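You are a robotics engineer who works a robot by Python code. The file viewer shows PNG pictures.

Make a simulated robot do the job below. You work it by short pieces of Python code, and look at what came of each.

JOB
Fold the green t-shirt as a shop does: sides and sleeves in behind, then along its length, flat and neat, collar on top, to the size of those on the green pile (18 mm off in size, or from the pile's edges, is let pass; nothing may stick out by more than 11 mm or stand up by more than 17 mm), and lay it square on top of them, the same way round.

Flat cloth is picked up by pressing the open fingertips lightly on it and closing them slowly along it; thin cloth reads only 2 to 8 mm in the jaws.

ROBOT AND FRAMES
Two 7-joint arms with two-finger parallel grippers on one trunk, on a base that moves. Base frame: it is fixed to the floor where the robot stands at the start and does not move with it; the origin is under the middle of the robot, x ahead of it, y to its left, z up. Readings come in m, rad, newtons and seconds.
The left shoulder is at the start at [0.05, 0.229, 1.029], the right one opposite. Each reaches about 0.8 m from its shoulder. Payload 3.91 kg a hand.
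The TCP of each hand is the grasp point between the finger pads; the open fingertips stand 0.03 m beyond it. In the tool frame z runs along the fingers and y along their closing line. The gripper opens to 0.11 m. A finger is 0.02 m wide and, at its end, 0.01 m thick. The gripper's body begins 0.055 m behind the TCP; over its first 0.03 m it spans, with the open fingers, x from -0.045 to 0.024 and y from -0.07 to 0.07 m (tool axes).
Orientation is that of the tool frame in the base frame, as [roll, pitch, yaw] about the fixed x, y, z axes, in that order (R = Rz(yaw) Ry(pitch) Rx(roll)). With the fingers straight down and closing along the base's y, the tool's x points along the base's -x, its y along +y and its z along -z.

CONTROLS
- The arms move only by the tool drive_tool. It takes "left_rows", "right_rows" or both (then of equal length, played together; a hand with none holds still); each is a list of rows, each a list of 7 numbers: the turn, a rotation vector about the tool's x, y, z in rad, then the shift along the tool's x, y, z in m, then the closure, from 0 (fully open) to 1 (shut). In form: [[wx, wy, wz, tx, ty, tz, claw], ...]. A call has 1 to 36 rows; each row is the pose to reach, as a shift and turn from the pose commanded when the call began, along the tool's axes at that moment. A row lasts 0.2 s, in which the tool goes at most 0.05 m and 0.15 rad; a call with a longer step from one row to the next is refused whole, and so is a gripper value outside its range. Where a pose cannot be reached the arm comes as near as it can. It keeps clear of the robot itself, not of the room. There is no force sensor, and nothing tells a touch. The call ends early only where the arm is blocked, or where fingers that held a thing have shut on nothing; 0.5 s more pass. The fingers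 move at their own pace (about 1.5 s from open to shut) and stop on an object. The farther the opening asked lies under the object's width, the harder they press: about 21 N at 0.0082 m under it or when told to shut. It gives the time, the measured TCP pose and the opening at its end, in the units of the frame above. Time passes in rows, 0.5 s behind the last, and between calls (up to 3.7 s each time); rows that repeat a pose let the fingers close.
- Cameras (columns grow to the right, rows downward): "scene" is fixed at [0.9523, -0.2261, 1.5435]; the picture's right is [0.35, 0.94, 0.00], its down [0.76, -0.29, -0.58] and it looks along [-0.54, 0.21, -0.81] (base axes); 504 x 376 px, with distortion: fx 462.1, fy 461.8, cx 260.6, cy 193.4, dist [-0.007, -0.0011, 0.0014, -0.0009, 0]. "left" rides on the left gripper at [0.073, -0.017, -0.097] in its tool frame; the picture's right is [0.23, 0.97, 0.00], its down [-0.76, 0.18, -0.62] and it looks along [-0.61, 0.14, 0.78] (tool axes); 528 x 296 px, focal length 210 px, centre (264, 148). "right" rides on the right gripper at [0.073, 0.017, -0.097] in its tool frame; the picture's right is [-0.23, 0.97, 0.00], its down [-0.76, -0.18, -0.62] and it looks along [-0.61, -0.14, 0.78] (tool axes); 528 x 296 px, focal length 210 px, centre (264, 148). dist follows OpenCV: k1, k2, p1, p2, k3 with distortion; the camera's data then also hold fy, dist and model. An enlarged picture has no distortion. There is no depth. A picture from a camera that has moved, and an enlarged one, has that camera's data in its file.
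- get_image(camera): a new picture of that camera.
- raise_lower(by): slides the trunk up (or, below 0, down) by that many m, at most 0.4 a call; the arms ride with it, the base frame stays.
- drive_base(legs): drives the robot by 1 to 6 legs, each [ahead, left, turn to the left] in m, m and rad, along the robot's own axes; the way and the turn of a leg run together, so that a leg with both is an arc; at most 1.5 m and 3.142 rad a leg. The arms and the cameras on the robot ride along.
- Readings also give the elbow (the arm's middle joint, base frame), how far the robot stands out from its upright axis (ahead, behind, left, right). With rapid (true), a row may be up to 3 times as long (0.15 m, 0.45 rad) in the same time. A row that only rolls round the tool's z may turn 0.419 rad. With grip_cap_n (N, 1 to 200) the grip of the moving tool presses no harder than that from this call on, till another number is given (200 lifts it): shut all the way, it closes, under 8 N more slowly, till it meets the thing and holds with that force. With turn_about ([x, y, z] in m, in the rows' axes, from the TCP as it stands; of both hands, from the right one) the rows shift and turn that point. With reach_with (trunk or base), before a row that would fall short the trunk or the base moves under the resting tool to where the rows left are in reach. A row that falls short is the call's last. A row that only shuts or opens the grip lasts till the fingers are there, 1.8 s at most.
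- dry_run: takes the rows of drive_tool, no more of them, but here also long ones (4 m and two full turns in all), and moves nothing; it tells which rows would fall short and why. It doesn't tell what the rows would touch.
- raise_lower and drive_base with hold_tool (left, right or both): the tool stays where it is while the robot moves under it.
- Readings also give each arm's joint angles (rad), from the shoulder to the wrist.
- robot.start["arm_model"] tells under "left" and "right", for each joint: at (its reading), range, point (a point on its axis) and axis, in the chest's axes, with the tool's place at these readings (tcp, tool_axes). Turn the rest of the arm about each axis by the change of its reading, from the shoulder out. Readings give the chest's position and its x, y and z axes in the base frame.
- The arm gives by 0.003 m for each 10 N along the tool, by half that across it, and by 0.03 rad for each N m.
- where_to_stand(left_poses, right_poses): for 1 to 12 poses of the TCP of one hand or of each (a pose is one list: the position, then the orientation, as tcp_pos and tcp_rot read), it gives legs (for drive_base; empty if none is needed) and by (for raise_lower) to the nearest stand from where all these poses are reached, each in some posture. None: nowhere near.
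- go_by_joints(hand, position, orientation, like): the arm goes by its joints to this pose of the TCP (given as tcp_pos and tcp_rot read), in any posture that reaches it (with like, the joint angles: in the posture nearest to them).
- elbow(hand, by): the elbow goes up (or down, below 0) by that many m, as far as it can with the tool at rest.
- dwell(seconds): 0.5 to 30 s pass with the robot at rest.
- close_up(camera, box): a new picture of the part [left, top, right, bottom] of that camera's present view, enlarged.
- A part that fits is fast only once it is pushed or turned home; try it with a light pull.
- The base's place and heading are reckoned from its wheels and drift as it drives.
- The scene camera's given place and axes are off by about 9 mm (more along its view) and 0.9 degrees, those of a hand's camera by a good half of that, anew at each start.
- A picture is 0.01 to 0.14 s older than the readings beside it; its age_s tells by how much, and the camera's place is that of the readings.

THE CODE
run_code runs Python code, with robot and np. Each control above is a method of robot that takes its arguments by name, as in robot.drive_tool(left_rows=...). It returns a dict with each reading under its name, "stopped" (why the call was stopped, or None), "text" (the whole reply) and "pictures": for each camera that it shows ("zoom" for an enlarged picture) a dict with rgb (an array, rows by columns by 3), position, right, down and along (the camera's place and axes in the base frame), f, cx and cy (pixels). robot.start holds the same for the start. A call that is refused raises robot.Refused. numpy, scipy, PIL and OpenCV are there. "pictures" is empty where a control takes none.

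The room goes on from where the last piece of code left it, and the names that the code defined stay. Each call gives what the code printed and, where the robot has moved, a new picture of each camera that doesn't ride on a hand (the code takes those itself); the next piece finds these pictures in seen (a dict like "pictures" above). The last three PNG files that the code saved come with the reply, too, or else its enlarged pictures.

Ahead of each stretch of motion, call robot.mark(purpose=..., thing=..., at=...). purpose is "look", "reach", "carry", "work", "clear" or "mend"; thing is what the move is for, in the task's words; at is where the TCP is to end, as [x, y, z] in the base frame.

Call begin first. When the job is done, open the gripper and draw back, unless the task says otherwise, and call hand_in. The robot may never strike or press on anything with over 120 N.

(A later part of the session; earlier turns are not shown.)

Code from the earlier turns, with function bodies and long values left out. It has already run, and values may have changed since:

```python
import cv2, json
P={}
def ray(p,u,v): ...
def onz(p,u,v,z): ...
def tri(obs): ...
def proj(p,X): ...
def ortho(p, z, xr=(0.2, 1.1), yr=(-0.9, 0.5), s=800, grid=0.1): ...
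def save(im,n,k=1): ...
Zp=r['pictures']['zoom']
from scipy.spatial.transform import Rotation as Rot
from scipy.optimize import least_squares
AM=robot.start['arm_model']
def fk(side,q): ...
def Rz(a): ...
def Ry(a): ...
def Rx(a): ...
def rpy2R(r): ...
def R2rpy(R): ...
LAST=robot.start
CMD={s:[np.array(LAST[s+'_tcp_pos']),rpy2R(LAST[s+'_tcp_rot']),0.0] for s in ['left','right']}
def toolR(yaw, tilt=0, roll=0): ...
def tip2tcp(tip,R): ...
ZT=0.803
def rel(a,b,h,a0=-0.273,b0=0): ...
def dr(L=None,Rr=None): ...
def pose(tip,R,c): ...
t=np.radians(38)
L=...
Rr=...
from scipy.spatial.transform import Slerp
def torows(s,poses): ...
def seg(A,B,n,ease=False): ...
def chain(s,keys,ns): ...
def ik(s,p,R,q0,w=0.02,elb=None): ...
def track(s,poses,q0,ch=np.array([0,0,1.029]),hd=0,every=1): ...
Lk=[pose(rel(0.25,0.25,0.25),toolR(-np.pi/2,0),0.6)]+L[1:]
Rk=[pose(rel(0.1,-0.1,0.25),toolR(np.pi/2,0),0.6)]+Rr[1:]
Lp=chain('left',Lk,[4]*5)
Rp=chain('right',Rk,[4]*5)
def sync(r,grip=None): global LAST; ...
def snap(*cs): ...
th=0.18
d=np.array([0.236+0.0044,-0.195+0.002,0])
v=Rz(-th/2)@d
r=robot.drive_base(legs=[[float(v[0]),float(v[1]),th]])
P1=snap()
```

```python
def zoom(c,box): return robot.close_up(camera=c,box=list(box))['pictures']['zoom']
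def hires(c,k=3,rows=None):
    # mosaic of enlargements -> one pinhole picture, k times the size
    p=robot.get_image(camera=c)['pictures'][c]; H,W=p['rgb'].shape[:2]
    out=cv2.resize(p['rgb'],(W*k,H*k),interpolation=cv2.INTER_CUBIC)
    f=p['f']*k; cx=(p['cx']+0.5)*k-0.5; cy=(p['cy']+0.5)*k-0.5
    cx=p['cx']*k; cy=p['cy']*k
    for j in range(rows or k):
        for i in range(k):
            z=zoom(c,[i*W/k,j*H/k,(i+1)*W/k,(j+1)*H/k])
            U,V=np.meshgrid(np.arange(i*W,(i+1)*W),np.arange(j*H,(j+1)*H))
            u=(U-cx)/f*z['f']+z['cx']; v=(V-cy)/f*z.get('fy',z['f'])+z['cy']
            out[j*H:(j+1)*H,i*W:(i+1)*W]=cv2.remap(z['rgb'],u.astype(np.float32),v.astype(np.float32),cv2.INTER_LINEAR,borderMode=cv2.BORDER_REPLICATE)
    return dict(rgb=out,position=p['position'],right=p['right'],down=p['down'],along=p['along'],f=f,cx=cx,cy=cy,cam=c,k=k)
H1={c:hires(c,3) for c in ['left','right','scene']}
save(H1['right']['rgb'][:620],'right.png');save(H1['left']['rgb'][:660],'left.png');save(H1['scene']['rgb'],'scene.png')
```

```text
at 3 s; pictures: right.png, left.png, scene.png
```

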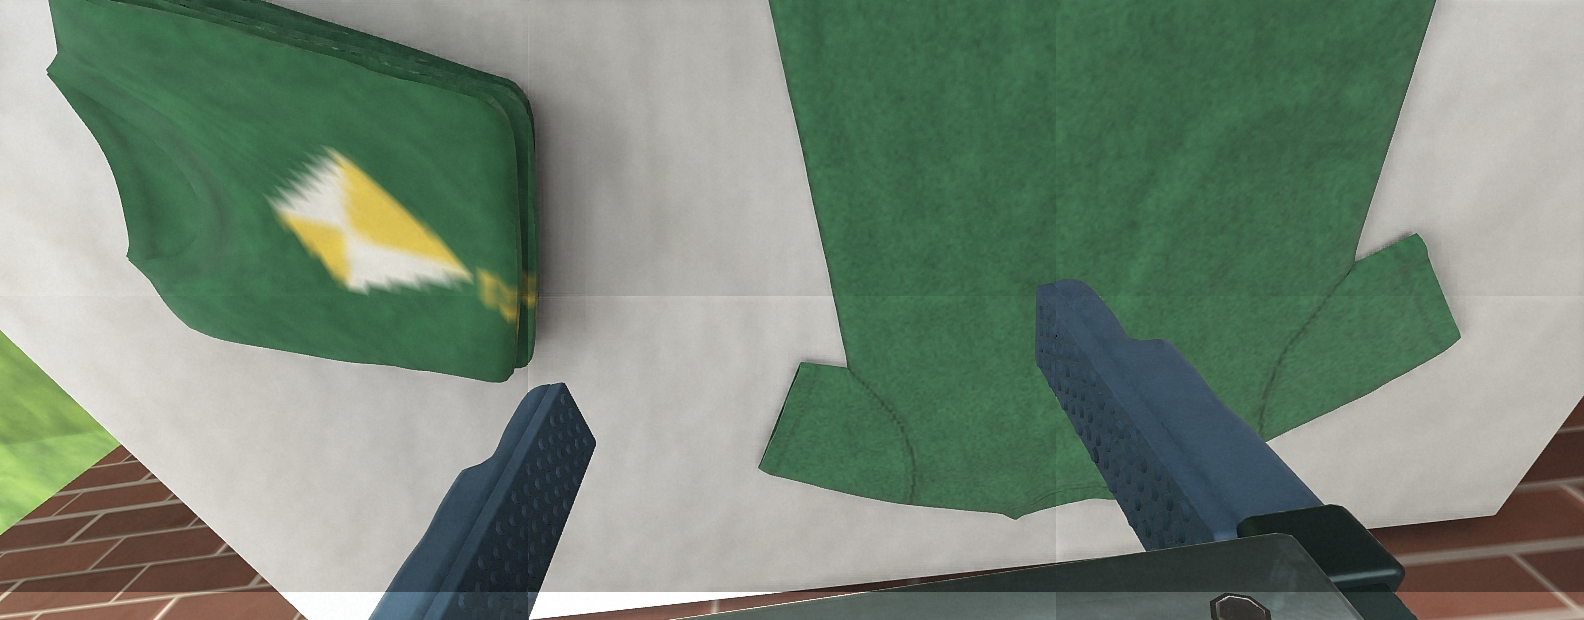

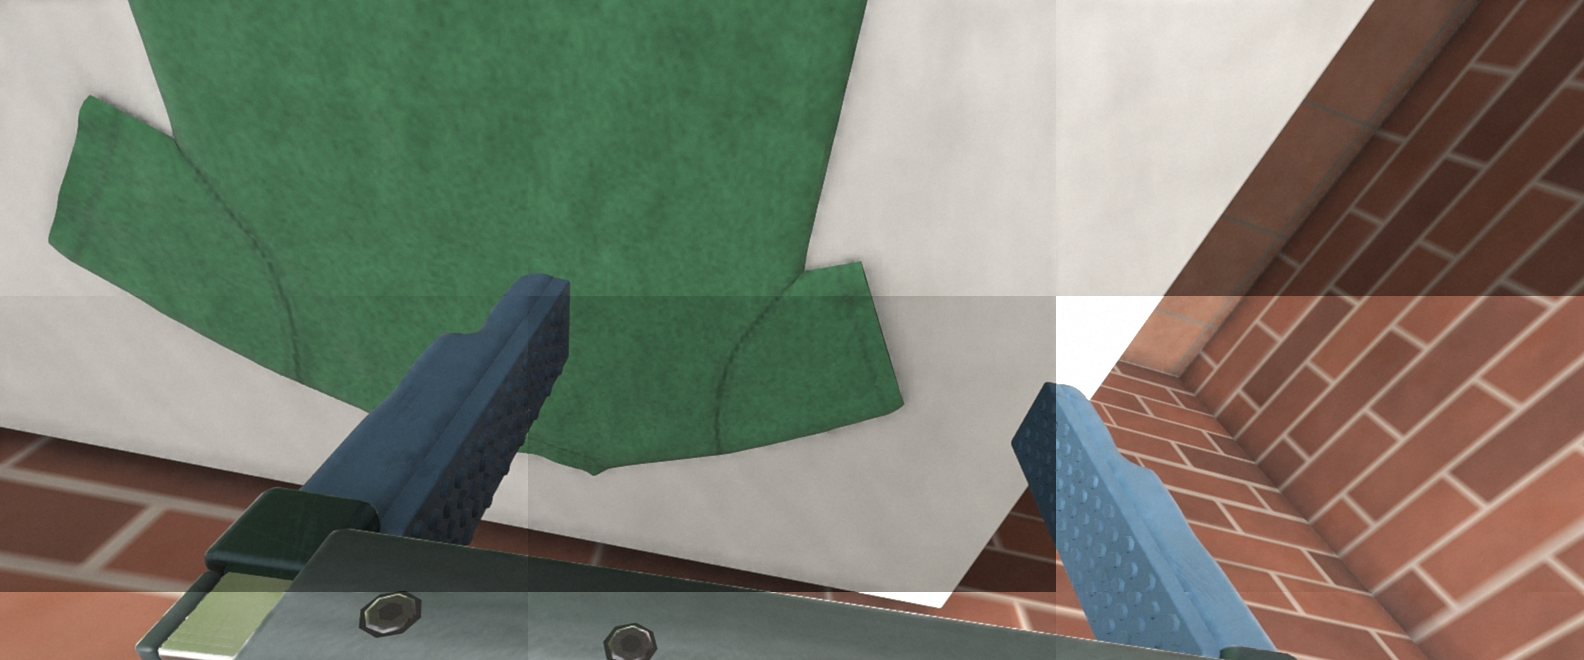

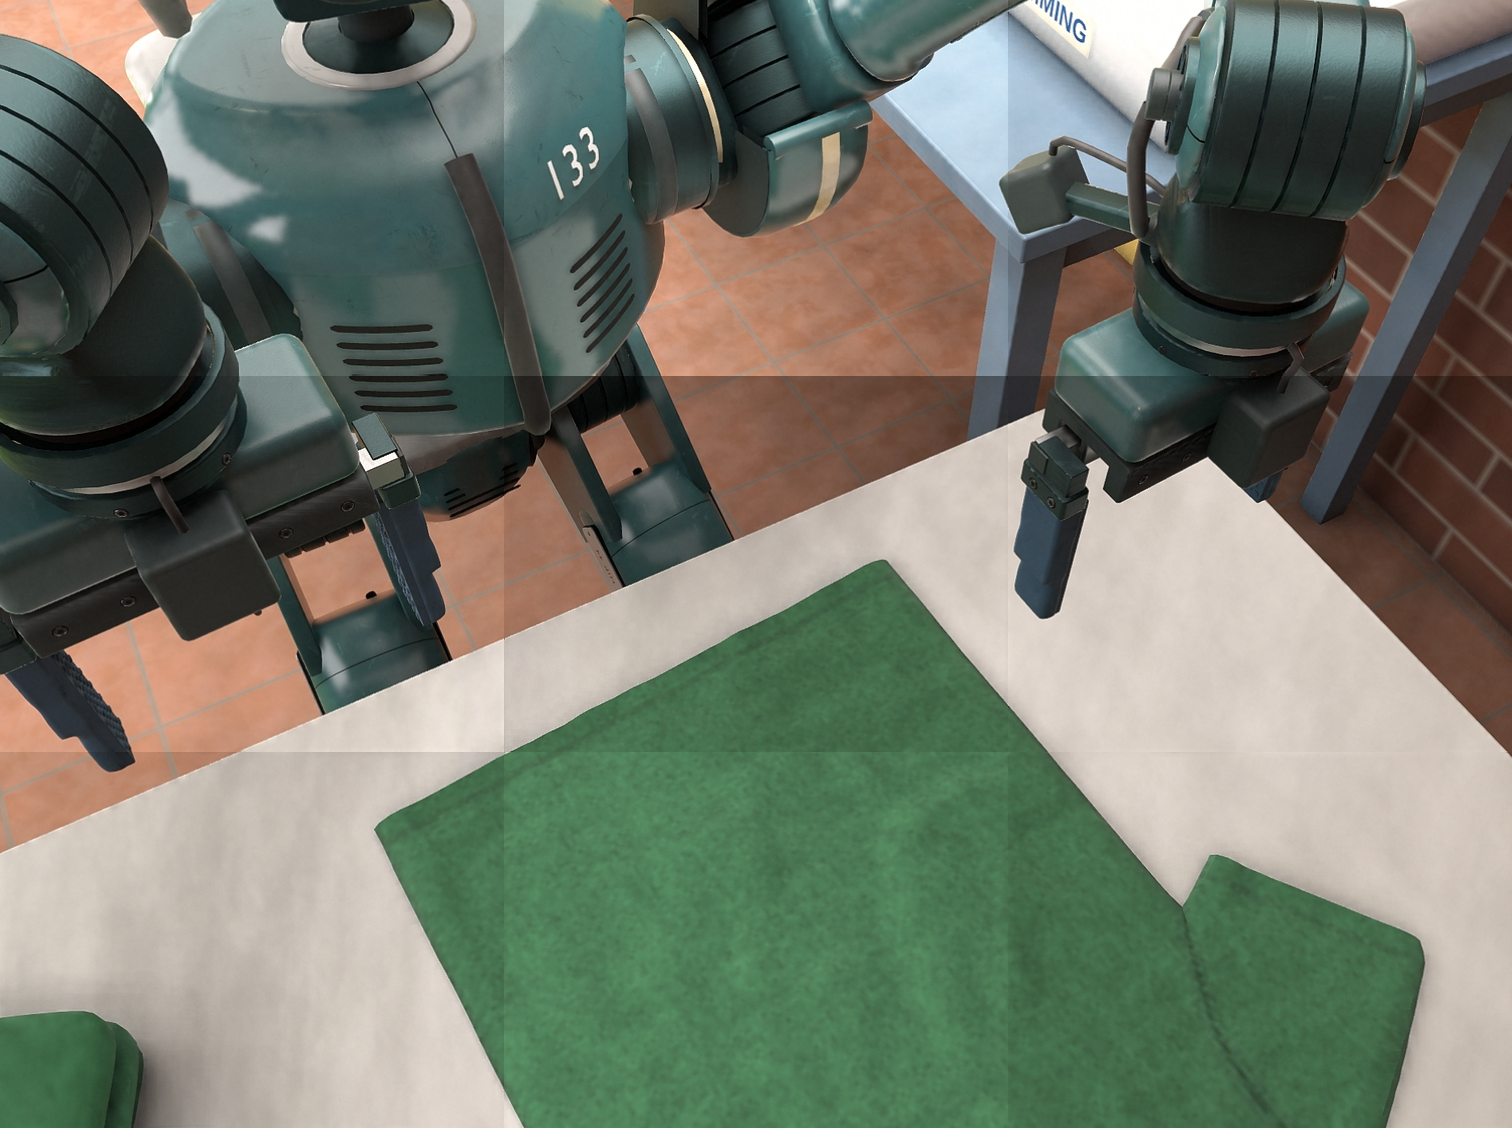

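```python
for s in ['left','right']:
    p,R,_=CMD[s]
    for y in [-0.055,0.055]:
        for x in [0.01,-0.01]:
            print(s,x,y,np.round(proj(H1[s],p+R@np.array([x,y,0.03])),1),np.round(proj(H1['scene'],p+R@np.array([x,y,0.03])),1))
def crop(p,u,v,r=40,k=5):
    im=p['rgb']; pad=cv2.copyMakeBorder(im,r,r,r,r,cv2.BORDER_CONSTANT)
    c=pad[int(v):int(v)+2*r,int(u):int(u)+2*r]; c=cv2.resize(c,None,fx=k,fy=k,interpolation=cv2.INTER_CUBIC)
    cv2.drawMarker(c,(int((r+u-int(u)+.5)*k),int((r+v-int(v)+.5)*k)),(255,0,0),0,10,1); return c
save(np.vstack([np.hstack([crop(H1['right'],1050,320,70,3),crop(H1['right'],565,420,70,3),crop(H1['scene'],1040,590,70,3)]),np.hstack([crop(H1['left'],550,320,70,3),crop(H1['left'],1040,420,70,3),crop(H1['scene'],420,600,70,3)])]),'c.png')
```

```text
left 0.01 -0.055 [548.7 258.8] [1032.6  594.2]
left -0.01 -0.055 [549.2 341.1] [1061.8  628. ]
left 0.01 0.055 [1032.7  362.5] [1230.7  490.2]
left -0.01 0.055 [996.4 428.9] [1261.6  520.5]
right 0.01 -0.055 [554.5 365.6] [107.  745.4]
right -0.01 -0.055 [590.7 432.3] [122.5 788.6]
right 0.01 0.055 [1042.7  262.4] [396.2 614.6]
right -0.01 0.055 [1041.4  345. ] [416.3 652.5]
at 3 s; pictures: c.png
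```

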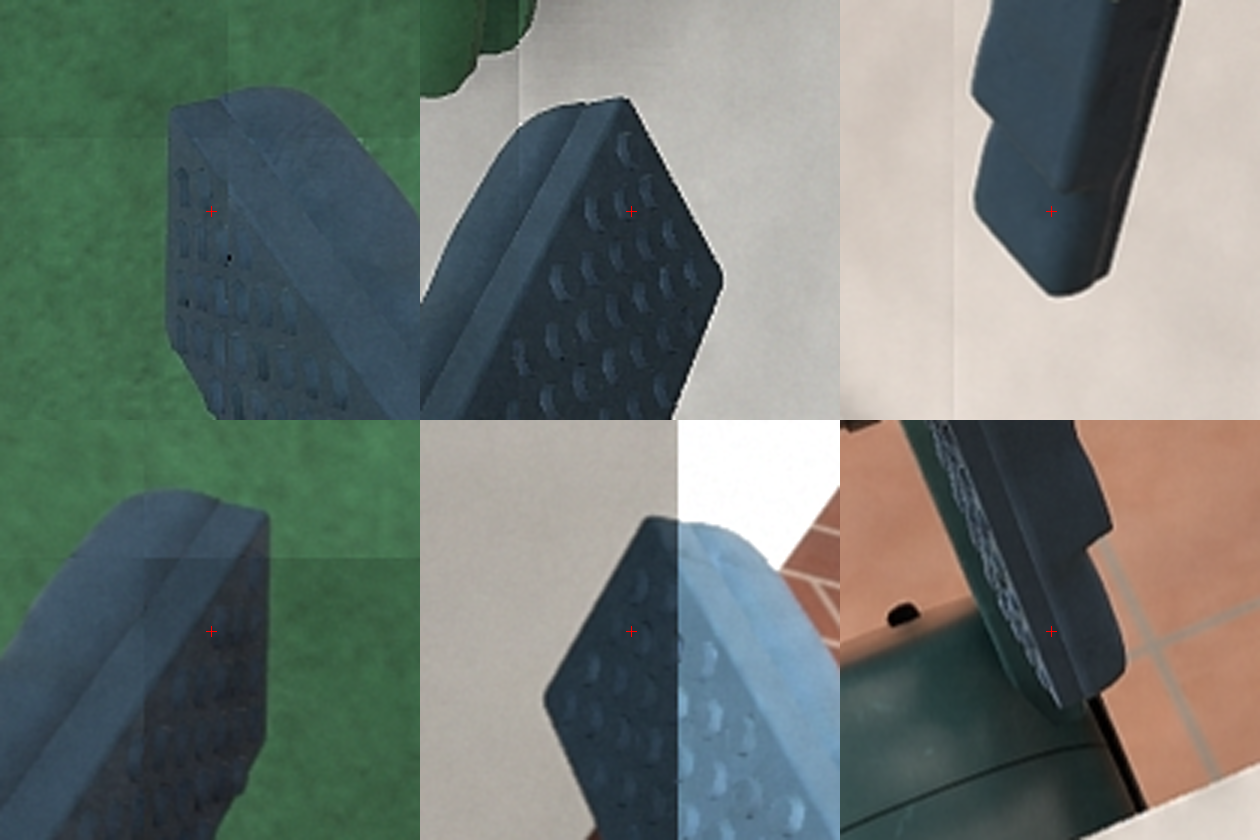

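```python
def camR(p): 
    M=np.array([p['right'],p['down'],p['along']]).T; U,_,Vt=np.linalg.svd(M); return U@Vt
def corr(p,d,post=None,arm=None):
    # d: 6 offsets in the camera's own axes; post: (dx,dy,dth) of the stand; arm: shift in base frame
    R=camR(p); pos=np.array(p['position'])+R@d[:3]; R=R@Rot.from_rotvec(d[3:]).as_matrix()
    if arm is not None: pos=pos+arm
    if post is not None: pos=Rz(post[2])@pos+np.array([post[0],post[1],0]); R=Rz(post[2])@R
    q=dict(p); q.update(position=pos,right=R[:,0],down=R[:,1],along=R[:,2]); return q
V={'R1':(H1['right'],'right',1),'L1':(H1['left'],'left',1),'S':(H1['scene'],'scene',1),'L0':(P['left'],'left',0),'R0':(P['right'],'right',0),'R0z':(Zp,'right',0)}
OBS={'R1':dict(armR=(848,368),cRl=(801,362),cRu=(759,467),shR=(913,504),nkR=(1017,519),armL=(1355,262),cLl=(1417,234),cLu=(1461,338),Tfl=(1496,514),Pn1=(47,71),Pn2=(127,257)),
'L1':dict(cRl=(90,95),cRu=(49,241),armR=(177,143),shR=(301,382),nkL=(595,475),shL=(718,454),armL=(805,271),cLl=(862,262),cLu=(904,404),Tfl=(941,608)),
'S':dict(hemL=(886,560),hemR=(375,828),armL=(1183,906),cLl=(1214,854),cLu=(1424,945)),
'L0':dict(hemL=(186,13.7),armL=(208.5,155),cLl=(224,151.3),cLu=(248.5,180),cRl=(33.5,146),cRu=(33.5,174),armR=(54.5,150.5)),
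'R0':dict(hemL=(380,61),hemR=(221.3,123.3),armR=(267,196),cRl=(255.5,196)),
'R0z':dict(Pn1=(122,146),Pn2=(164,210))}
TIPS=[('R1','right',(1,1),(1036.7,285.3)),('R1','right',(-1,1),(1035.7,361)),('R1','right',(1,-1),(563.7,382.3)),('R1','right',(-1,-1),(596,443.3)),
('L1','left',(1,-1),(569.7,280.7)),('L1','left',(-1,-1),(568.7,357.3)),('L1','left',(1,1),(1045.7,382.3)),('L1','left',(-1,1),(1011.3,443.3)),
('S','left',(-1,-1),(1060,611.7)),('S','right',(-1,1),(424.3,626.7)),('S','right',(-1,-1),(134,761))]
POSE1={s:(CMD[s][0].copy(),CMD[s][1].copy()) for s in CMD}
names=sorted({n for o in OBS.values() for n in o})
X0=[]
for n in names:
    v=[k for k in OBS if n in OBS[k]][0]; X0.append(onz(V[v][0],*OBS[v][n],0.86 if n[0]=='P' else 0.805))
def unpack(x):
    return dict(left=x[0:6],right=x[6:12],scene=x[12:18]),x[18:21],dict(left=x[21:24],right=x[24:27],scene=np.zeros(3)),x[27],x[28:30],x[30:].reshape(-1,3)
def res(x):
    D,post,arm,zs,tp,X=unpack(x); r=[]
    C={k:corr(p,D[c],post if st==0 else None,arm[c]) for k,(p,c,st) in V.items()}
    for k,o in OBS.items():
        for n,uv in o.items():
            u,v=proj(C[k],X[names.index(n)]); sg=2.0 if k in('R1','L1','S','R0z') else 0.9
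            r+=[(u-uv[0])/sg,(v-uv[1])/sg]
    for k,s,(sx,sy),uv in TIPS:
        p,R=POSE1[s]; u,v=proj(C[k],p+arm[s]+R@np.array([sx*(0.01+tp[0]),sy*0.055,0.03+tp[1]])); r+=[(u-uv[0])/2,(v-uv[1])/2]
    for n,Xi in zip(names,X):
        if n[0]=='T': r.append((Xi[2]-(zs-0.003))/0.001)
        elif n[0]!='P': r.append((Xi[2]-zs)/0.001)
    for c,sp,sr in [('left',.003,.005),('right',.003,.005),('scene',.007,.01)]: r+=list(D[c][:3]/sp)+list(D[c][3:]/sr)
    r+=list(post/np.array([.006,.006,.01]))+list(arm['left']/.002)+list(arm['right']/.002)+list(tp/0.001)
    return np.array(r,float)
x0=np.r_[np.zeros(27),0.805,0,0,np.ravel(X0)]
o=least_squares(res,x0,x_scale=0.01); D,post,arm,zs,tp,X=unpack(o.x)
np.set_printoptions(precision=4,suppress=True,linewidth=150)
sd=np.sqrt(np.diag(np.linalg.inv(o.jac.T@o.jac)))
print('cost',o.cost,len(o.fun),len(x0)); print(D,post,arm,'zs',zs,sd[27],tp)
LM=dict(zip(names,X))
for i,n in enumerate(names): print(n,LM[n],sd[30+3*i:33+3*i])
print(o.fun.round(1))
```

```text
cost 17.82245595278707 142 75
{'left': array([-0.0045, -0.0038, -0.0012,  0.0007,  0.0036, -0.0005]), 'right': array([-0.0008, -0.0029, -0.0041,  0.0023,  0.0031, -0.0025]), 'scene': array([ 0.0004,  0.008 , -0.0041,  0.0006, -0.0025,  0.0095])} [ 0.0037 -0.0038  0.0101] {'left': array([ 0.0014, -0.0011, -0.0012]), 'right': array([-0.0021,  0.0013,  0.0013]), 'scene': array([0., 0., 0.])} zs 0.8018994629355777 0.003439663583035788 [-0.0005 -0.    ]
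Pn1 [ 0.5961 -0.7082  0.8454] [0.0024 0.0068 0.006 ]
Pn2 [ 0.698  -0.7379  0.8449] [0.0036 0.0084 0.007 ]
Tfl [1.0233 0.3541 0.7987] [0.0043 0.0047 0.0036]
armL [0.7558 0.0851 0.8021] [0.0021 0.0023 0.0035]
armR [ 0.8294 -0.2737  0.8014] [0.0026 0.0021 0.0035]
cLl [0.7359 0.1172 0.8022] [0.002  0.0025 0.0035]
cLu [0.8224 0.1971 0.8017] [0.0024 0.003  0.0035]
cRl [ 0.8205 -0.3125  0.8023] [0.0025 0.0022 0.0035]
cRu [ 0.9272 -0.3543  0.8021] [0.0032 0.0025 0.0036]
hemL [0.4728 0.028  0.8016] [0.0021 0.0025 0.0035]
hemR [ 0.5423 -0.3283  0.8015] [0.0025 0.0024 0.0035]
nkL [0.9837 0.0005 0.8019] [0.0041 0.0025 0.0036]
nkR [ 1.0052 -0.1097  0.8019] [0.0044 0.0028 0.0036]
shL [0.9226 0.085  0.8019] [0.0036 0.0028 0.0036]
shR [ 0.9792 -0.2139  0.8024] [0.0036 0.0021 0.0036]
[ 0.4  0.7 -0.4  0.1 -0.5 -0.4 -1.2 -0.3 -0.  -0.   0.2  0.   0.4 -0.9 -0.7  0.2  0.5  0.4  0.1 -0.   0.1 -0.  -0.1  0.2  0.3  0.3 -0.4 -0.5  0.8
  0.1 -0.  -0.   0.  -0.  -0.2 -0.2  0.7  0.3  0.2  0.7 -0.5 -0.4  0.5 -0.4  0.  -0.4 -0.1  0.3 -0.1  1.2 -0.5 -0.6 -0.6  0.2  0.4 -0.2 -1.  -0.3
  0.8  0.6  0.4 -0.8 -0.2 -0.1 -0.3  0.5 -0.  -0.1 -0.1  0.8  1.3 -0.5  0.3 -0.3 -0.2  0.1 -0.2  0.1  0.1  0.2  0.1 -0.2 -0.2 -0.   0.  -0.  -0.1
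  0.  -0.3 -0.1  0.3 -0.3 -0.3 -0.1  0.5 -0.4 -0.5 -0.1  0.2  0.5 -0.2  0.2 -0.5  0.3 -0.2  0.4  0.2 -0.3 -0.4  0.   0.   0.   0.5 -1.5 -1.3 -0.4
  0.1  0.7 -0.1 -0.3 -1.  -1.4  0.5  0.6 -0.5  0.1  1.1 -0.6  0.1 -0.3  0.9  0.6 -0.6  1.   0.7 -0.5 -0.6 -1.1  0.7  0.6 -0.5 -0. ]
at 3 s; pictures: none, as the robot has not moved
```

```python
def cc(p,c): return corr(p,D[c],None,arm[c])
C1={c:cc(H1[c],c) for c in H1}
ZT=0.799
def orthoF(p,z,O,ang,ar,br,s=2000,grid=0.02,lab=1):
    A=ar[1]-np.arange(int((ar[1]-ar[0])*s))/s; B=br[1]-np.arange(int((br[1]-br[0])*s))/s
    Bb,Aa=np.meshgrid(B,A); c,s_=np.cos(ang),np.sin(ang)
    W=np.stack([O[0]+c*Aa-s_*Bb,O[1]+s_*Aa+c*Bb,np.full_like(Aa,z)],-1)
    u,v=proj(p,W); im=np.ascontiguousarray(cv2.remap(p['rgb'],u.astype(np.float32),v.astype(np.float32),cv2.INTER_CUBIC))
    if grid:
        ov=im.copy()
        for i in range(int(np.ceil(ar[0]/grid)),int(np.floor(ar[1]/grid))+1):
            r=int(round((ar[1]-i*grid)*s));cv2.line(ov,(0,r),(im.shape[1],r),(255,0,0),1)
        for i in range(int(np.ceil(br[0]/grid)),int(np.floor(br[1]/grid))+1):
            k=int(round((br[1]-i*grid)*s));cv2.line(ov,(k,0),(k,im.shape[0]),(255,0,0),1)
        im=cv2.addWeighted(im,0.75,ov,0.25,0)
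        for i in range(int(np.ceil(ar[0]/grid)),int(np.floor(ar[1]/grid))+1):
            if i%lab==0: cv2.putText(im,'%d'%round(i*grid*1000),(2,int(round((ar[1]-i*grid)*s))-2),0,0.4,(0,0,255),1)
        for i in range(int(np.ceil(br[0]/grid)),int(np.floor(br[1]/grid))+1):
            if i%lab==0: cv2.putText(im,'%d'%round(i*grid*1000),(int(round((br[1]-i*grid)*s))+2,12),0,0.4,(0,0,255),1)
    return im
SO=(LM['hemL']+LM['hemR'])[:2]/2; top=(LM['nkL']+LM['nkR']+LM['armL']+LM['armR'])[:2]/4
SA=np.arctan2(*(top-SO)[::-1]); print(SO,SA)
def toS(X): return np.r_[(Rz(-SA)@(np.array(X)-np.r_[SO,0]))[:2],X[2]-ZT]
def S(a,b,h=0): return np.r_[SO,ZT]+Rz(SA)@np.array([a,b,h])
for n in names:
    if n[0] not in 'PT': print(n,toS(LM[n]))
PO=np.array([0.68,-0.60]); PA=np.radians(-106)
save(np.hstack([orthoF(c_,0.847,PO,PA,(-0.18,0.18),(-0.16,0.16)) for c_ in [C1['right'],C1['scene']]]),'pile.png')
save(np.hstack([orthoF(c_,0.847,PO,PA,(-0.18,0.18),(-0.16,0.16)) for c_ in [corr(Zp,D['right'],post,arm['right'])]]),'pile2.png')
z=zoom('right',[130,0,200,40]); z2=zoom('right',[130,95,200,135]);z3=zoom('right',[0,0,70,40]);z4=zoom('right',[20,75,90,115])
save(np.vstack([np.hstack([z3['rgb'],z['rgb']]),np.hstack([z4['rgb'],z2['rgb']])]),'c.png')
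```

```text
[ 0.5076 -0.1502] 0.19364547781607094
armL [0.2889 0.1831 0.0031]
armR [ 0.2921 -0.1832  0.0024]
cLl [0.2755 0.2184 0.0032]
cLu [0.3758 0.2802 0.0027]
cRl [ 0.2759 -0.2195  0.0033]
cRu [ 0.3725 -0.2811  0.0031]
hemL [0.0002 0.1815 0.0026]
hemR [-0.0002 -0.1815  0.0025]
nkL [0.4962 0.0562 0.0029]
nkR [ 0.4961 -0.0561  0.0029]
shL [0.4525 0.1509 0.0029]
shR [ 0.4505 -0.1533  0.0034]
at 3 s; pictures: pile.png, pile2.png, c.png
```

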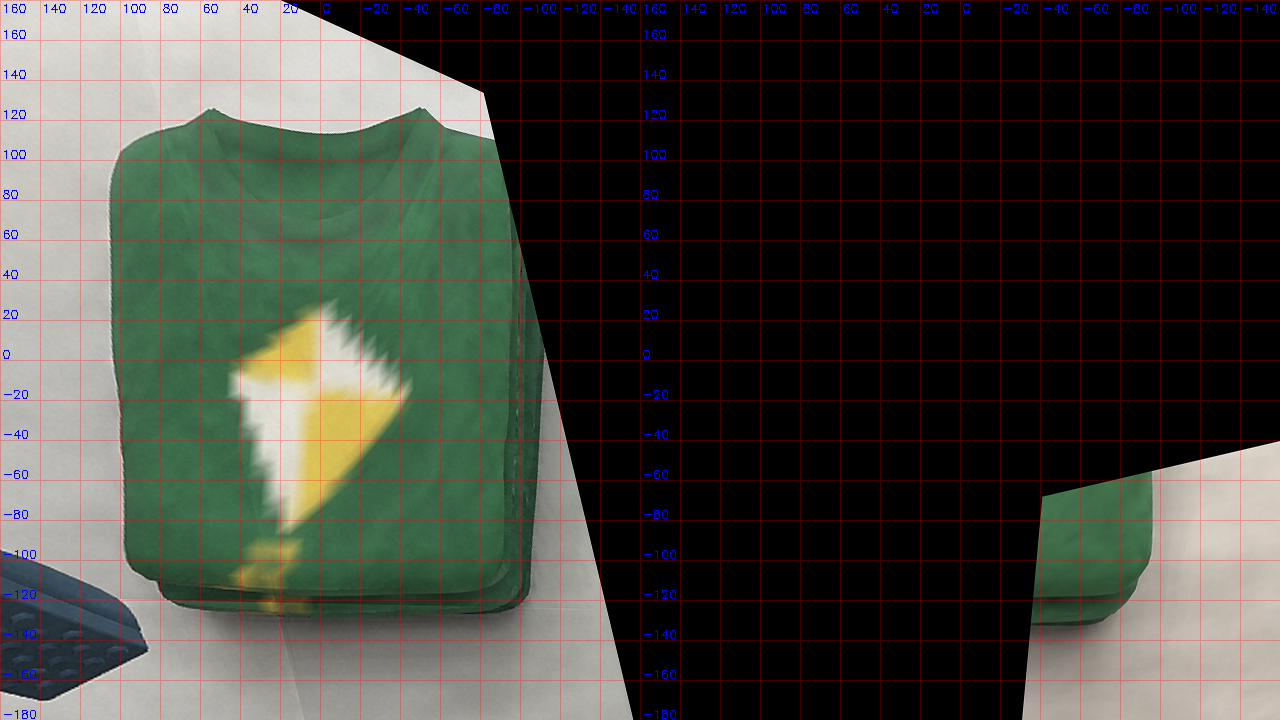

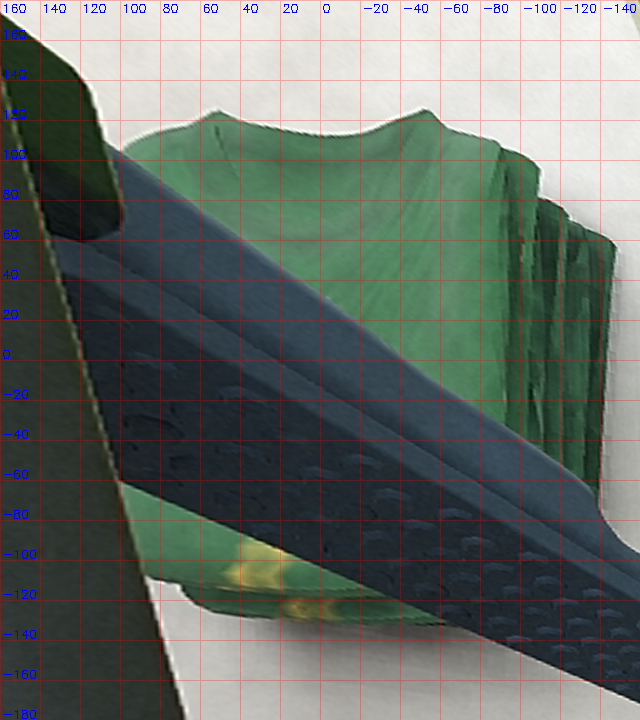

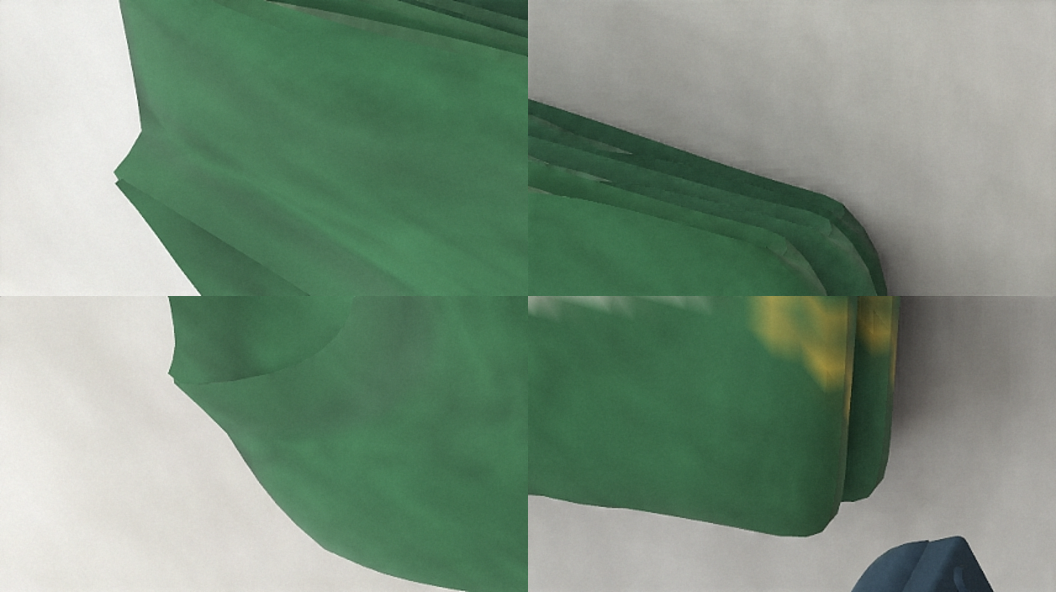

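```python
from scipy.interpolate import CubicSpline, PchipInterpolator
from scipy.spatial.transform import RotationSpline
def claw(w): return float(np.clip(1-w/0.11,0,1))
def G(pt,R,w):
    # pose whose lowest fingertip edge (midway between the fingers) is at pt
    ex=-0.0095*np.clip(R[2,0]/0.15,-1,1)
    return (np.array(pt,float)-R@np.array([ex,0,0.03]),R,claw(w))
def tipof(p,R):
    ex=-0.0095*np.clip(R[2,0]/0.15,-1,1); return np.array(p)+R@np.array([ex,0,0.03])
def flow(s,keys,ts,n,e=0.6,start=None):
    K=[start or CMD[s]]+list(keys); T=np.r_[0,ts]
    u=np.arange(1,n+1)/n; u=((1-e)*u+e*(3*u*u-2*u**3))*T[-1]; u[-1]=T[-1]
    Pp=np.array([k[0] for k in K])
    pos=(CubicSpline(T,Pp,bc_type='natural') if len(K)>2 else PchipInterpolator(T,Pp))(u)
    Rs=(RotationSpline if len(K)>2 else Slerp)(T,Rot.from_matrix([k[1] for k in K]))(u).as_matrix()
    c=np.interp(u,T,[k[2] for k in K])
    return [(pos[i],Rs[i],float(c[i])) for i in range(n)]
def steps(s,poses):
    A=[CMD[s]]+poses
    return max(np.linalg.norm(b[0]-a[0]) for a,b in zip(A,A[1:])),max(Rot.from_matrix(a[1].T@b[1]).magnitude() for a,b in zip(A,A[1:]))
def state(r=None):
    r=r or LAST
    for s in ['left','right']:
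        p=np.array(r[s+'_tcp_pos']);R=rpy2R(r[s+'_tcp_rot'])
        print(s,'tip S',toS(tipof(p,R)),'meas-cmd mm',((p-CMD[s][0])*1000).round(1),'rot',Rot.from_matrix(R@CMD[s][1].T).as_rotvec().round(3),'gap',r[s+'_finger_gap'],'q',r[s+'_joint angles'],'elb',r[s+'_elbow'])
    print('t',r['time'],'chest',r['chest position'],'stopped',r['stopped'])
def go(L=None,Rr=None,**kw):
    global LAST
    if L: kw['left_rows']=torows('left',L)
    if Rr: kw['right_rows']=torows('right',Rr)
    r=robot.drive_tool(**kw); LAST=r
    if L: CMD['left']=list(L[-1])
    if Rr: CMD['right']=list(Rr[-1])
    state(r)
    if r['stopped']: print(r['text'])
    return r
def chk(L=None,Rr=None):
    kw={}
    if L: kw['left_rows']=torows('left',L); print('L steps',np.round(steps('left',L),3),len(L))
    if Rr: kw['right_rows']=torows('right',Rr); print('R steps',np.round(steps('right',Rr),3),len(Rr))
    t=robot.dry_run(**kw)['text']; print(t); return t.startswith('every row')
TF=np.radians(30)
RF=toolR(SA,TF); RN=toolR(SA,0)
Lp=flow('left',[G(S(0.29,0.24,0.21),toolR(SA-np.pi/2,0.15),0.07),G(S(0.368,0.259,0.07),RF,0.034)],[0.5,1],30,e=0.4)
Rp=flow('right',[G(S(0.07,-0.03,0.24),toolR(SA+np.pi/2,0),0.07),G(S(0.014,0.160,0.07),RN,0.032)],[0.5,1],30,e=0.4)
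chk(Lp,Rp)
```

```text
L steps [0.012 0.127] 30
R steps [0.02  0.125] 30
every row is in reach
at 3 s; pictures: scene
```

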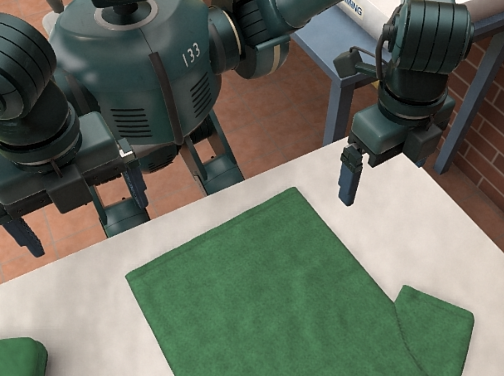

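```python
robot.mark(purpose='reach',thing='left sleeve tip and left hem corner of the green t-shirt',at=list(map(float,G(S(0.368,0.259,0),RF,0.03)[0])))
r=go(Lp,Rp)
H2={c:hires(c,2) for c in ['left','right']}; R2=r
def marks(p,pts,col=(255,0,0)):
    im=p['rgb'].copy()
    for X in pts:
        u,v=proj(p,X); cv2.drawMarker(im,(int(round(float(u))),int(round(float(v)))),col,0,12,1)
    return im
for c in H2: save(marks(cc(H2[c],c),LM.values()),c+'.png')
```

```text
left tip S [0.3676 0.2585 0.0708] meas-cmd mm [-0.3 -0.6  0.8] rot [ 0.001 -0.001  0.001] gap 0.0331 q [2.011, 0.665, -2.166, 1.414, -1.539, 0.923, 0.766] elb [0.4419, 0.254, 1.128]
right tip S [0.0145 0.1596 0.0698] meas-cmd mm [ 0.6 -0.3 -0.2] rot [0.002 0.    0.   ] gap 0.031 q [1.983, -0.239, -1.698, 1.585, -1.164, 1.351, 1.747] elb [0.581, -0.2721, 1.1461]
t 10.0 chest [0.2382, -0.1989, 1.0295] stopped None
at 10 s; pictures: scene, left.png, right.png
```

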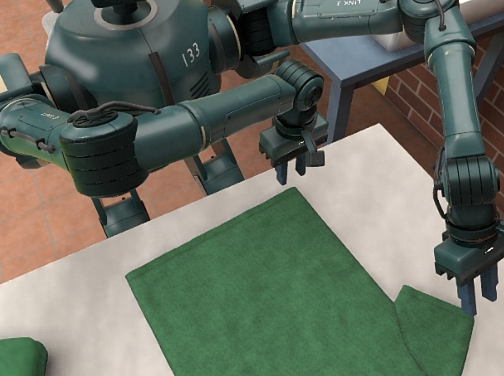

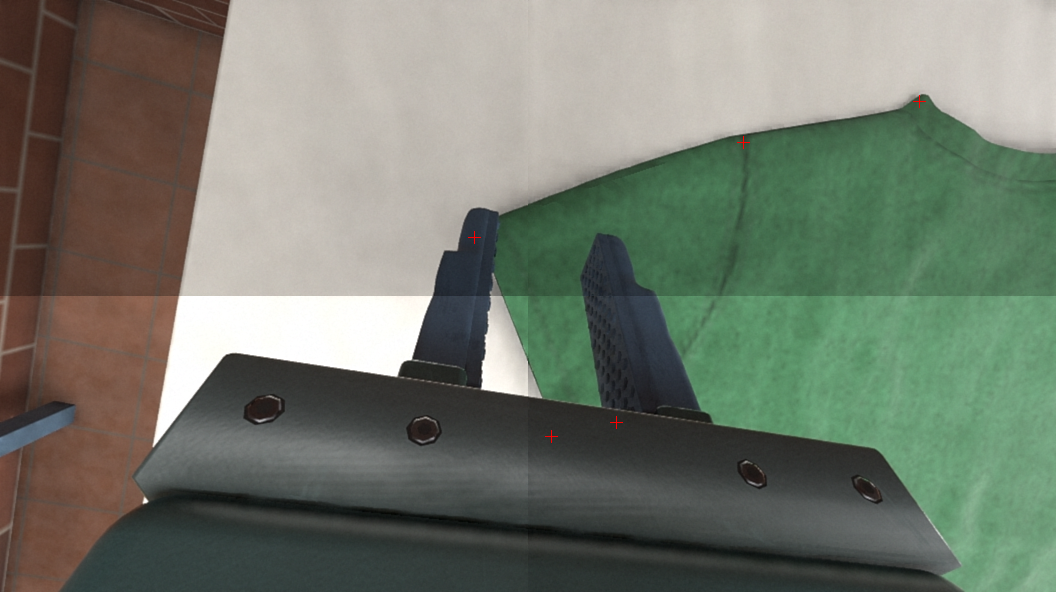

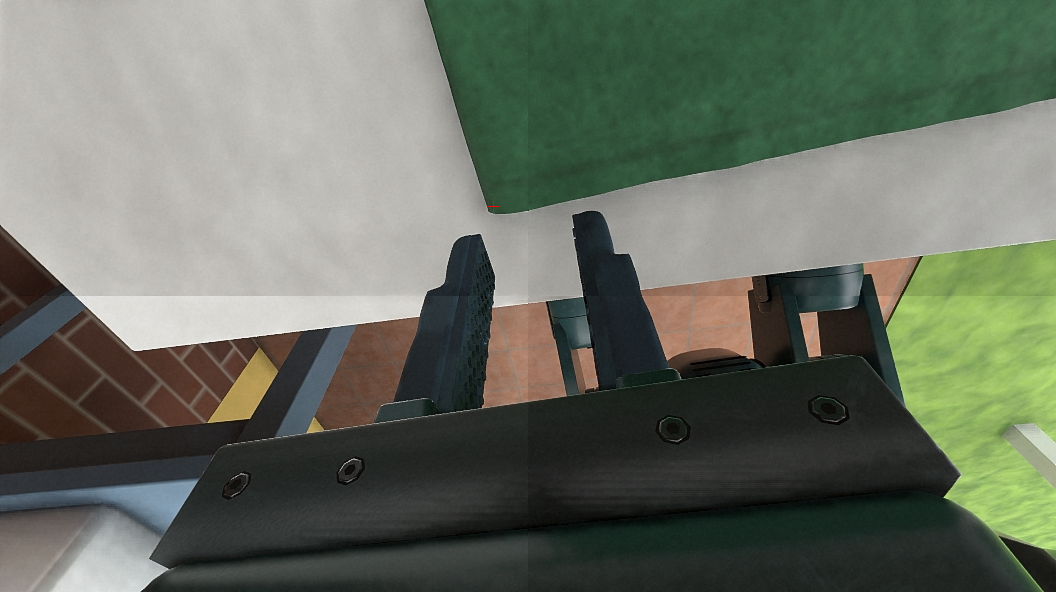

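```python
C2={c:cc(H2[c],c) for c in H2}
for n in ['nkL','shL','cLu']: print(n,proj(C2['left'],LM[n]))
H2s=hires('scene',3)
save(np.hstack([orthoF(C2['left'],ZT+0.003,SO,SA,(0.26,0.53),(0.0,0.32)),orthoF(C1['left'],ZT+0.003,SO,SA,(0.26,0.53),(0.0,0.32))]),'a.png')
save(np.hstack([orthoF(C2['right'],ZT+0.003,SO,SA,(-0.12,0.1),(-0.2,0.45),s=1500)]),'b.png')
save(np.hstack([orthoF(C1['scene'],ZT+0.003,SO,SA,(-0.12,0.1),(-0.2,0.45),s=1500)]),'c.png')
```

```text
nkL (array(919.1966), array(101.4426))
shL (array(742.7135), array(142.382))
cLu (array(474.0929), array(236.7809))
at 10 s; pictures: a.png, b.png, c.png
```

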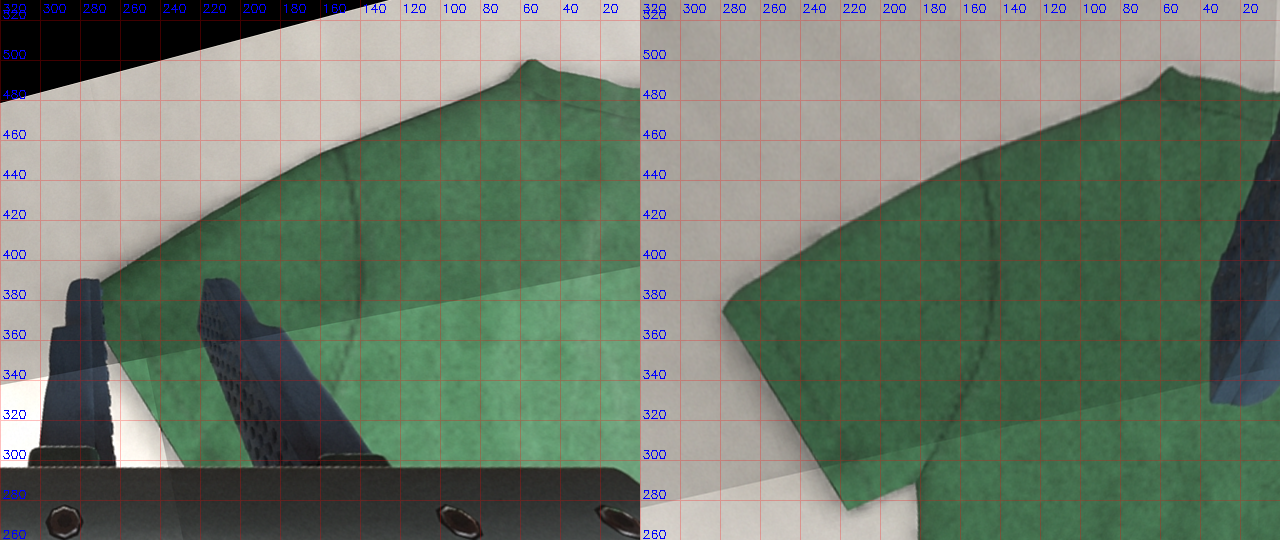

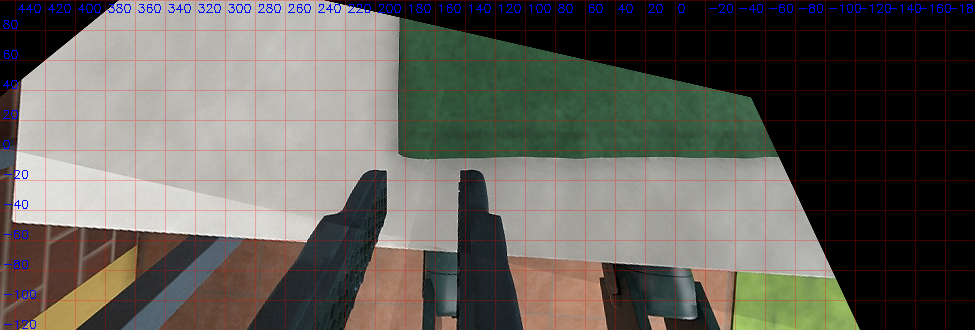

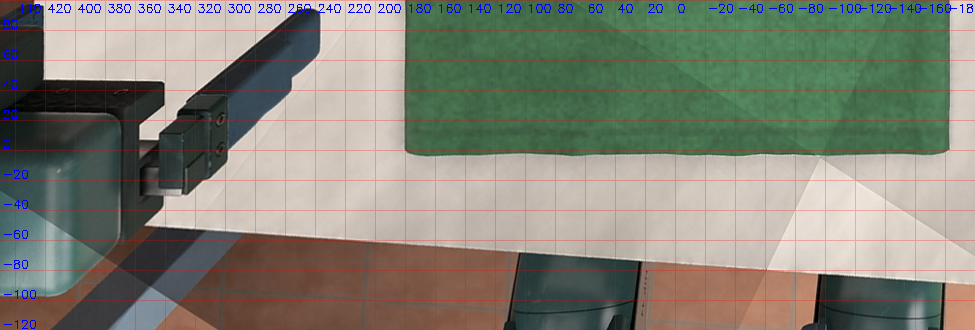

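```python
gL=(0.374,0.252); gR=(0.011,0.1625)
Lp=flow('left',[G(S(*gL,0.0),RF,0.034)],[1],8,e=1); Rp=flow('right',[G(S(*gR,0.0),RN,0.032)],[1],8,e=1)
r=go(Lp,Rp)
def both(box=(164,50,364,162),name='a.png'):
    save(np.hstack([zoom('left',box)['rgb'],zoom('right',box)['rgb']]),name,1.3)
both()
z1=zoom('scene',[250,150,330,210]);z2=zoom('scene',[420,280,500,340]); save(np.hstack([z2['rgb'],z1['rgb']]),'b.png',1.3)
```

```text
left tip S [0.3741 0.2513 0.0044] meas-cmd mm [-0.  -0.7  4.4] rot [ 0.001 -0.007  0.001] gap 0.0331 q [1.85, 0.644, -2.138, 1.382, -1.674, 0.838, 0.846] elb [0.459, 0.2516, 1.0901]
right tip S [0.0113 0.162  0.0031] meas-cmd mm [ 0.4 -0.4  3.1] rot [-0.    -0.002  0.002] gap 0.0312 q [1.887, -0.288, -1.824, 1.599, -1.26, 1.232, 1.785] elb [0.5842, -0.258, 1.116]
t 11.9 chest [0.2377, -0.1993, 1.0295] stopped None
at 12 s; pictures: scene, a.png, b.png
```

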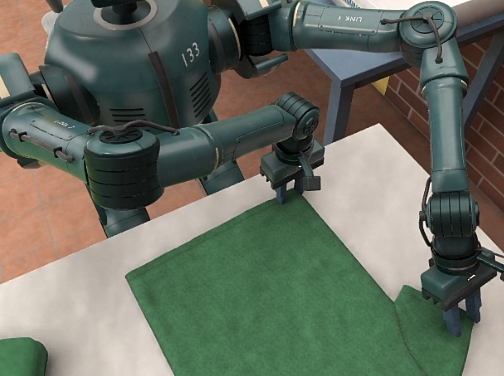

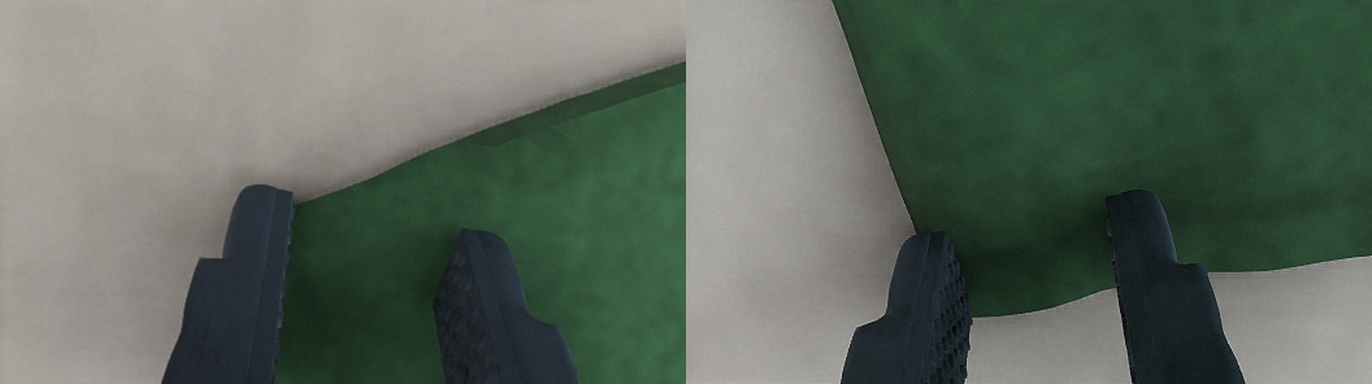

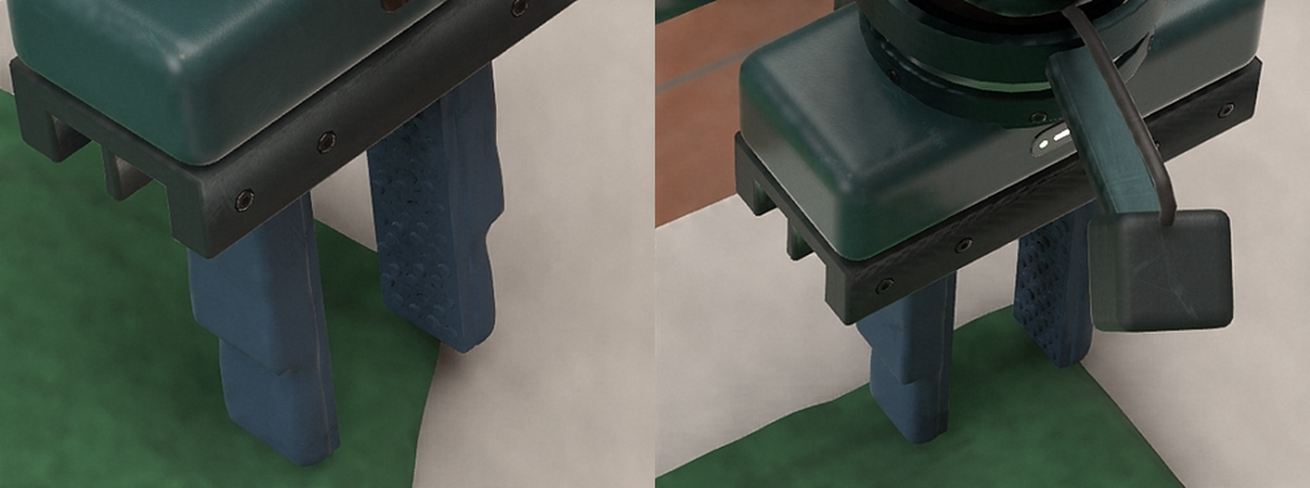

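```python
def pinch(a,b,h,R,w0,sgn,n=7,hold=3,wend=0.004,F=None):
    # closes from w0; the finger on the -sgn side stays where it is
    F=F or S; o=[]
    for i in range(1,n+1):
        w=w0*(1-i/n); o.append(G(F(a,b-sgn*(w0-max(w,wend))/2,h),R,w))
    return o+[o[-1]]*hold
robot.mark(purpose='reach',thing='pinch the left sleeve tip and hem corner of the green t-shirt',at=list(map(float,G(S(0.374,0.237,0),RF,0.0)[0])))
Lp=pinch(*gL,0.001,RF,0.034,1); Rp=pinch(*gR,0.0005,RN,0.032,1)
r=go(Lp,Rp)
both()
z1=zoom('scene',[250,150,330,210]);z2=zoom('scene',[420,280,500,340]); save(np.hstack([z2['rgb'],z1['rgb']]),'b.png',1.3)
```

```text
left tip S [0.3743 0.2367 0.0045] meas-cmd mm [ 0.1 -0.3  3.5] rot [ 0.    -0.008  0.005] gap 0.0019 q [1.848, 0.614, -2.131, 1.384, -1.684, 0.846, 0.885] elb [0.465, 0.245, 1.091]
right tip S [0.0112 0.15   0.0032] meas-cmd mm [-0.1  1.4  2.7] rot [0.003 0.001 0.002] gap 0.005 q [1.895, -0.248, -1.827, 1.653, -1.267, 1.22, 1.798] elb [0.5891, -0.2679, 1.1192]
t 19.2 chest [0.2378, -0.1991, 1.0291] stopped None
at 19 s; pictures: scene, a.png, b.png
```

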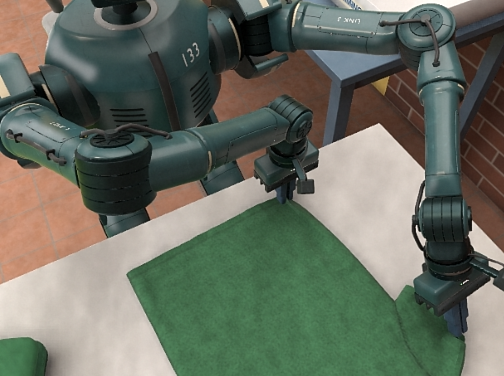

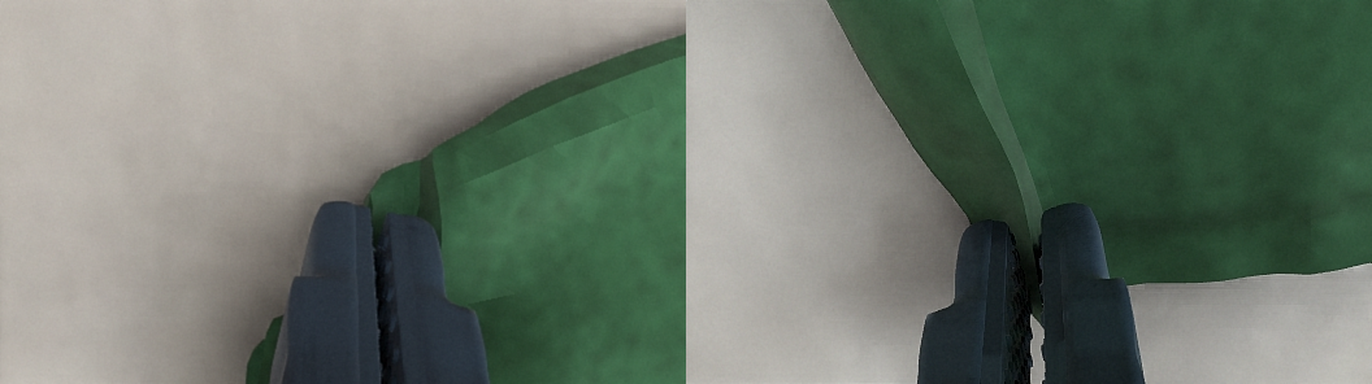

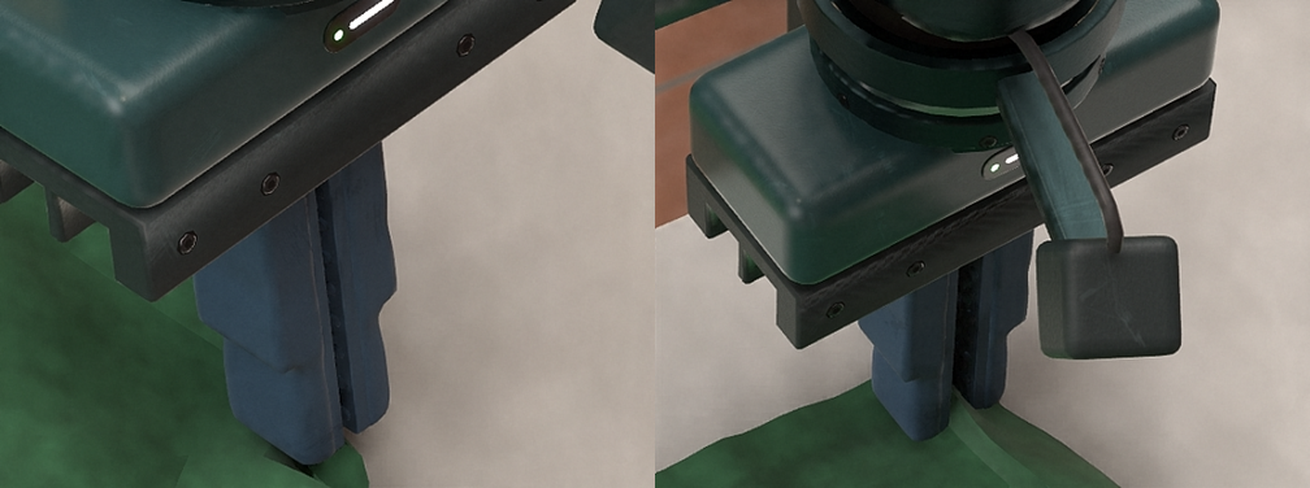

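```python
def arc(a0,a1,b0,b1,H,h0,h1,R0,R1,u0,u1,n,e=0.5,F=None,pw=1.0):
    F=F or S; o=[]; Sl=Slerp([0,1],Rot.from_matrix([R0,R1]))
    for i in range(1,n+1):
        t=i/n; t=(1-e)*t+e*(3*t*t-2*t**3); u=u0+(u1-u0)*t; s=(1-np.cos(np.pi*u))/2; s=0.75*s+0.25*u
        o.append(G(F(a0+(a1-a0)*s,b0+(b1-b0)*s,h0+(h1-h0)*s+H*np.sin(np.pi*u)**pw),Sl(min(max(s,0),1)).as_matrix(),0))
    return o
aL=(0.374,0.374,0.237,-0.034,0.105,0.004,0.012,RF,RF); aR=(0.011,0.011,0.149,0.051,0.042,0.003,0.010,RN,RN)
print(chk(arc(*aL,0,1,20),arc(*aR,0,1,20)))
robot.mark(purpose='work',thing='fold the left side and sleeve of the green t-shirt in',at=list(map(float,G(S(0.374,-0.034,0.012),RF,0.0)[0])))
r=go(arc(*aL,0,0.5,10),arc(*aR,0,0.5,10))
def views(k=2):
    s=snap('left','right'); save(np.vstack([s['left']['rgb'],s['right']['rgb']]),'h.png',k); return s
_=views(); save(zoom('scene',[200,150,504,376])['rgb'],'s.png',2)
```

```text
L steps [0.024 0.   ] 20
R steps [0.009 0.   ] 20
every row is in reach
True
left tip S [0.374  0.101  0.1133] meas-cmd mm [ 0.1 -0.5  0.3] rot [-0.002  0.001  0.004] gap 0.0019 q [1.979, 0.311, -2.002, 1.251, -1.531, 1.098, 0.963] elb [0.505, 0.1642, 1.1411]
right tip S [0.0114 0.0995 0.0486] meas-cmd mm [ 0.6 -0.4  0.1] rot [-0.    -0.002  0.002] gap 0.005 q [1.983, -0.068, -1.758, 1.833, -1.216, 1.272, 1.801] elb [0.601, -0.321, 1.1491]
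t 21.7 chest [0.2383, -0.1988, 1.0292] stopped None
at 22 s; pictures: scene, h.png, s.png
```

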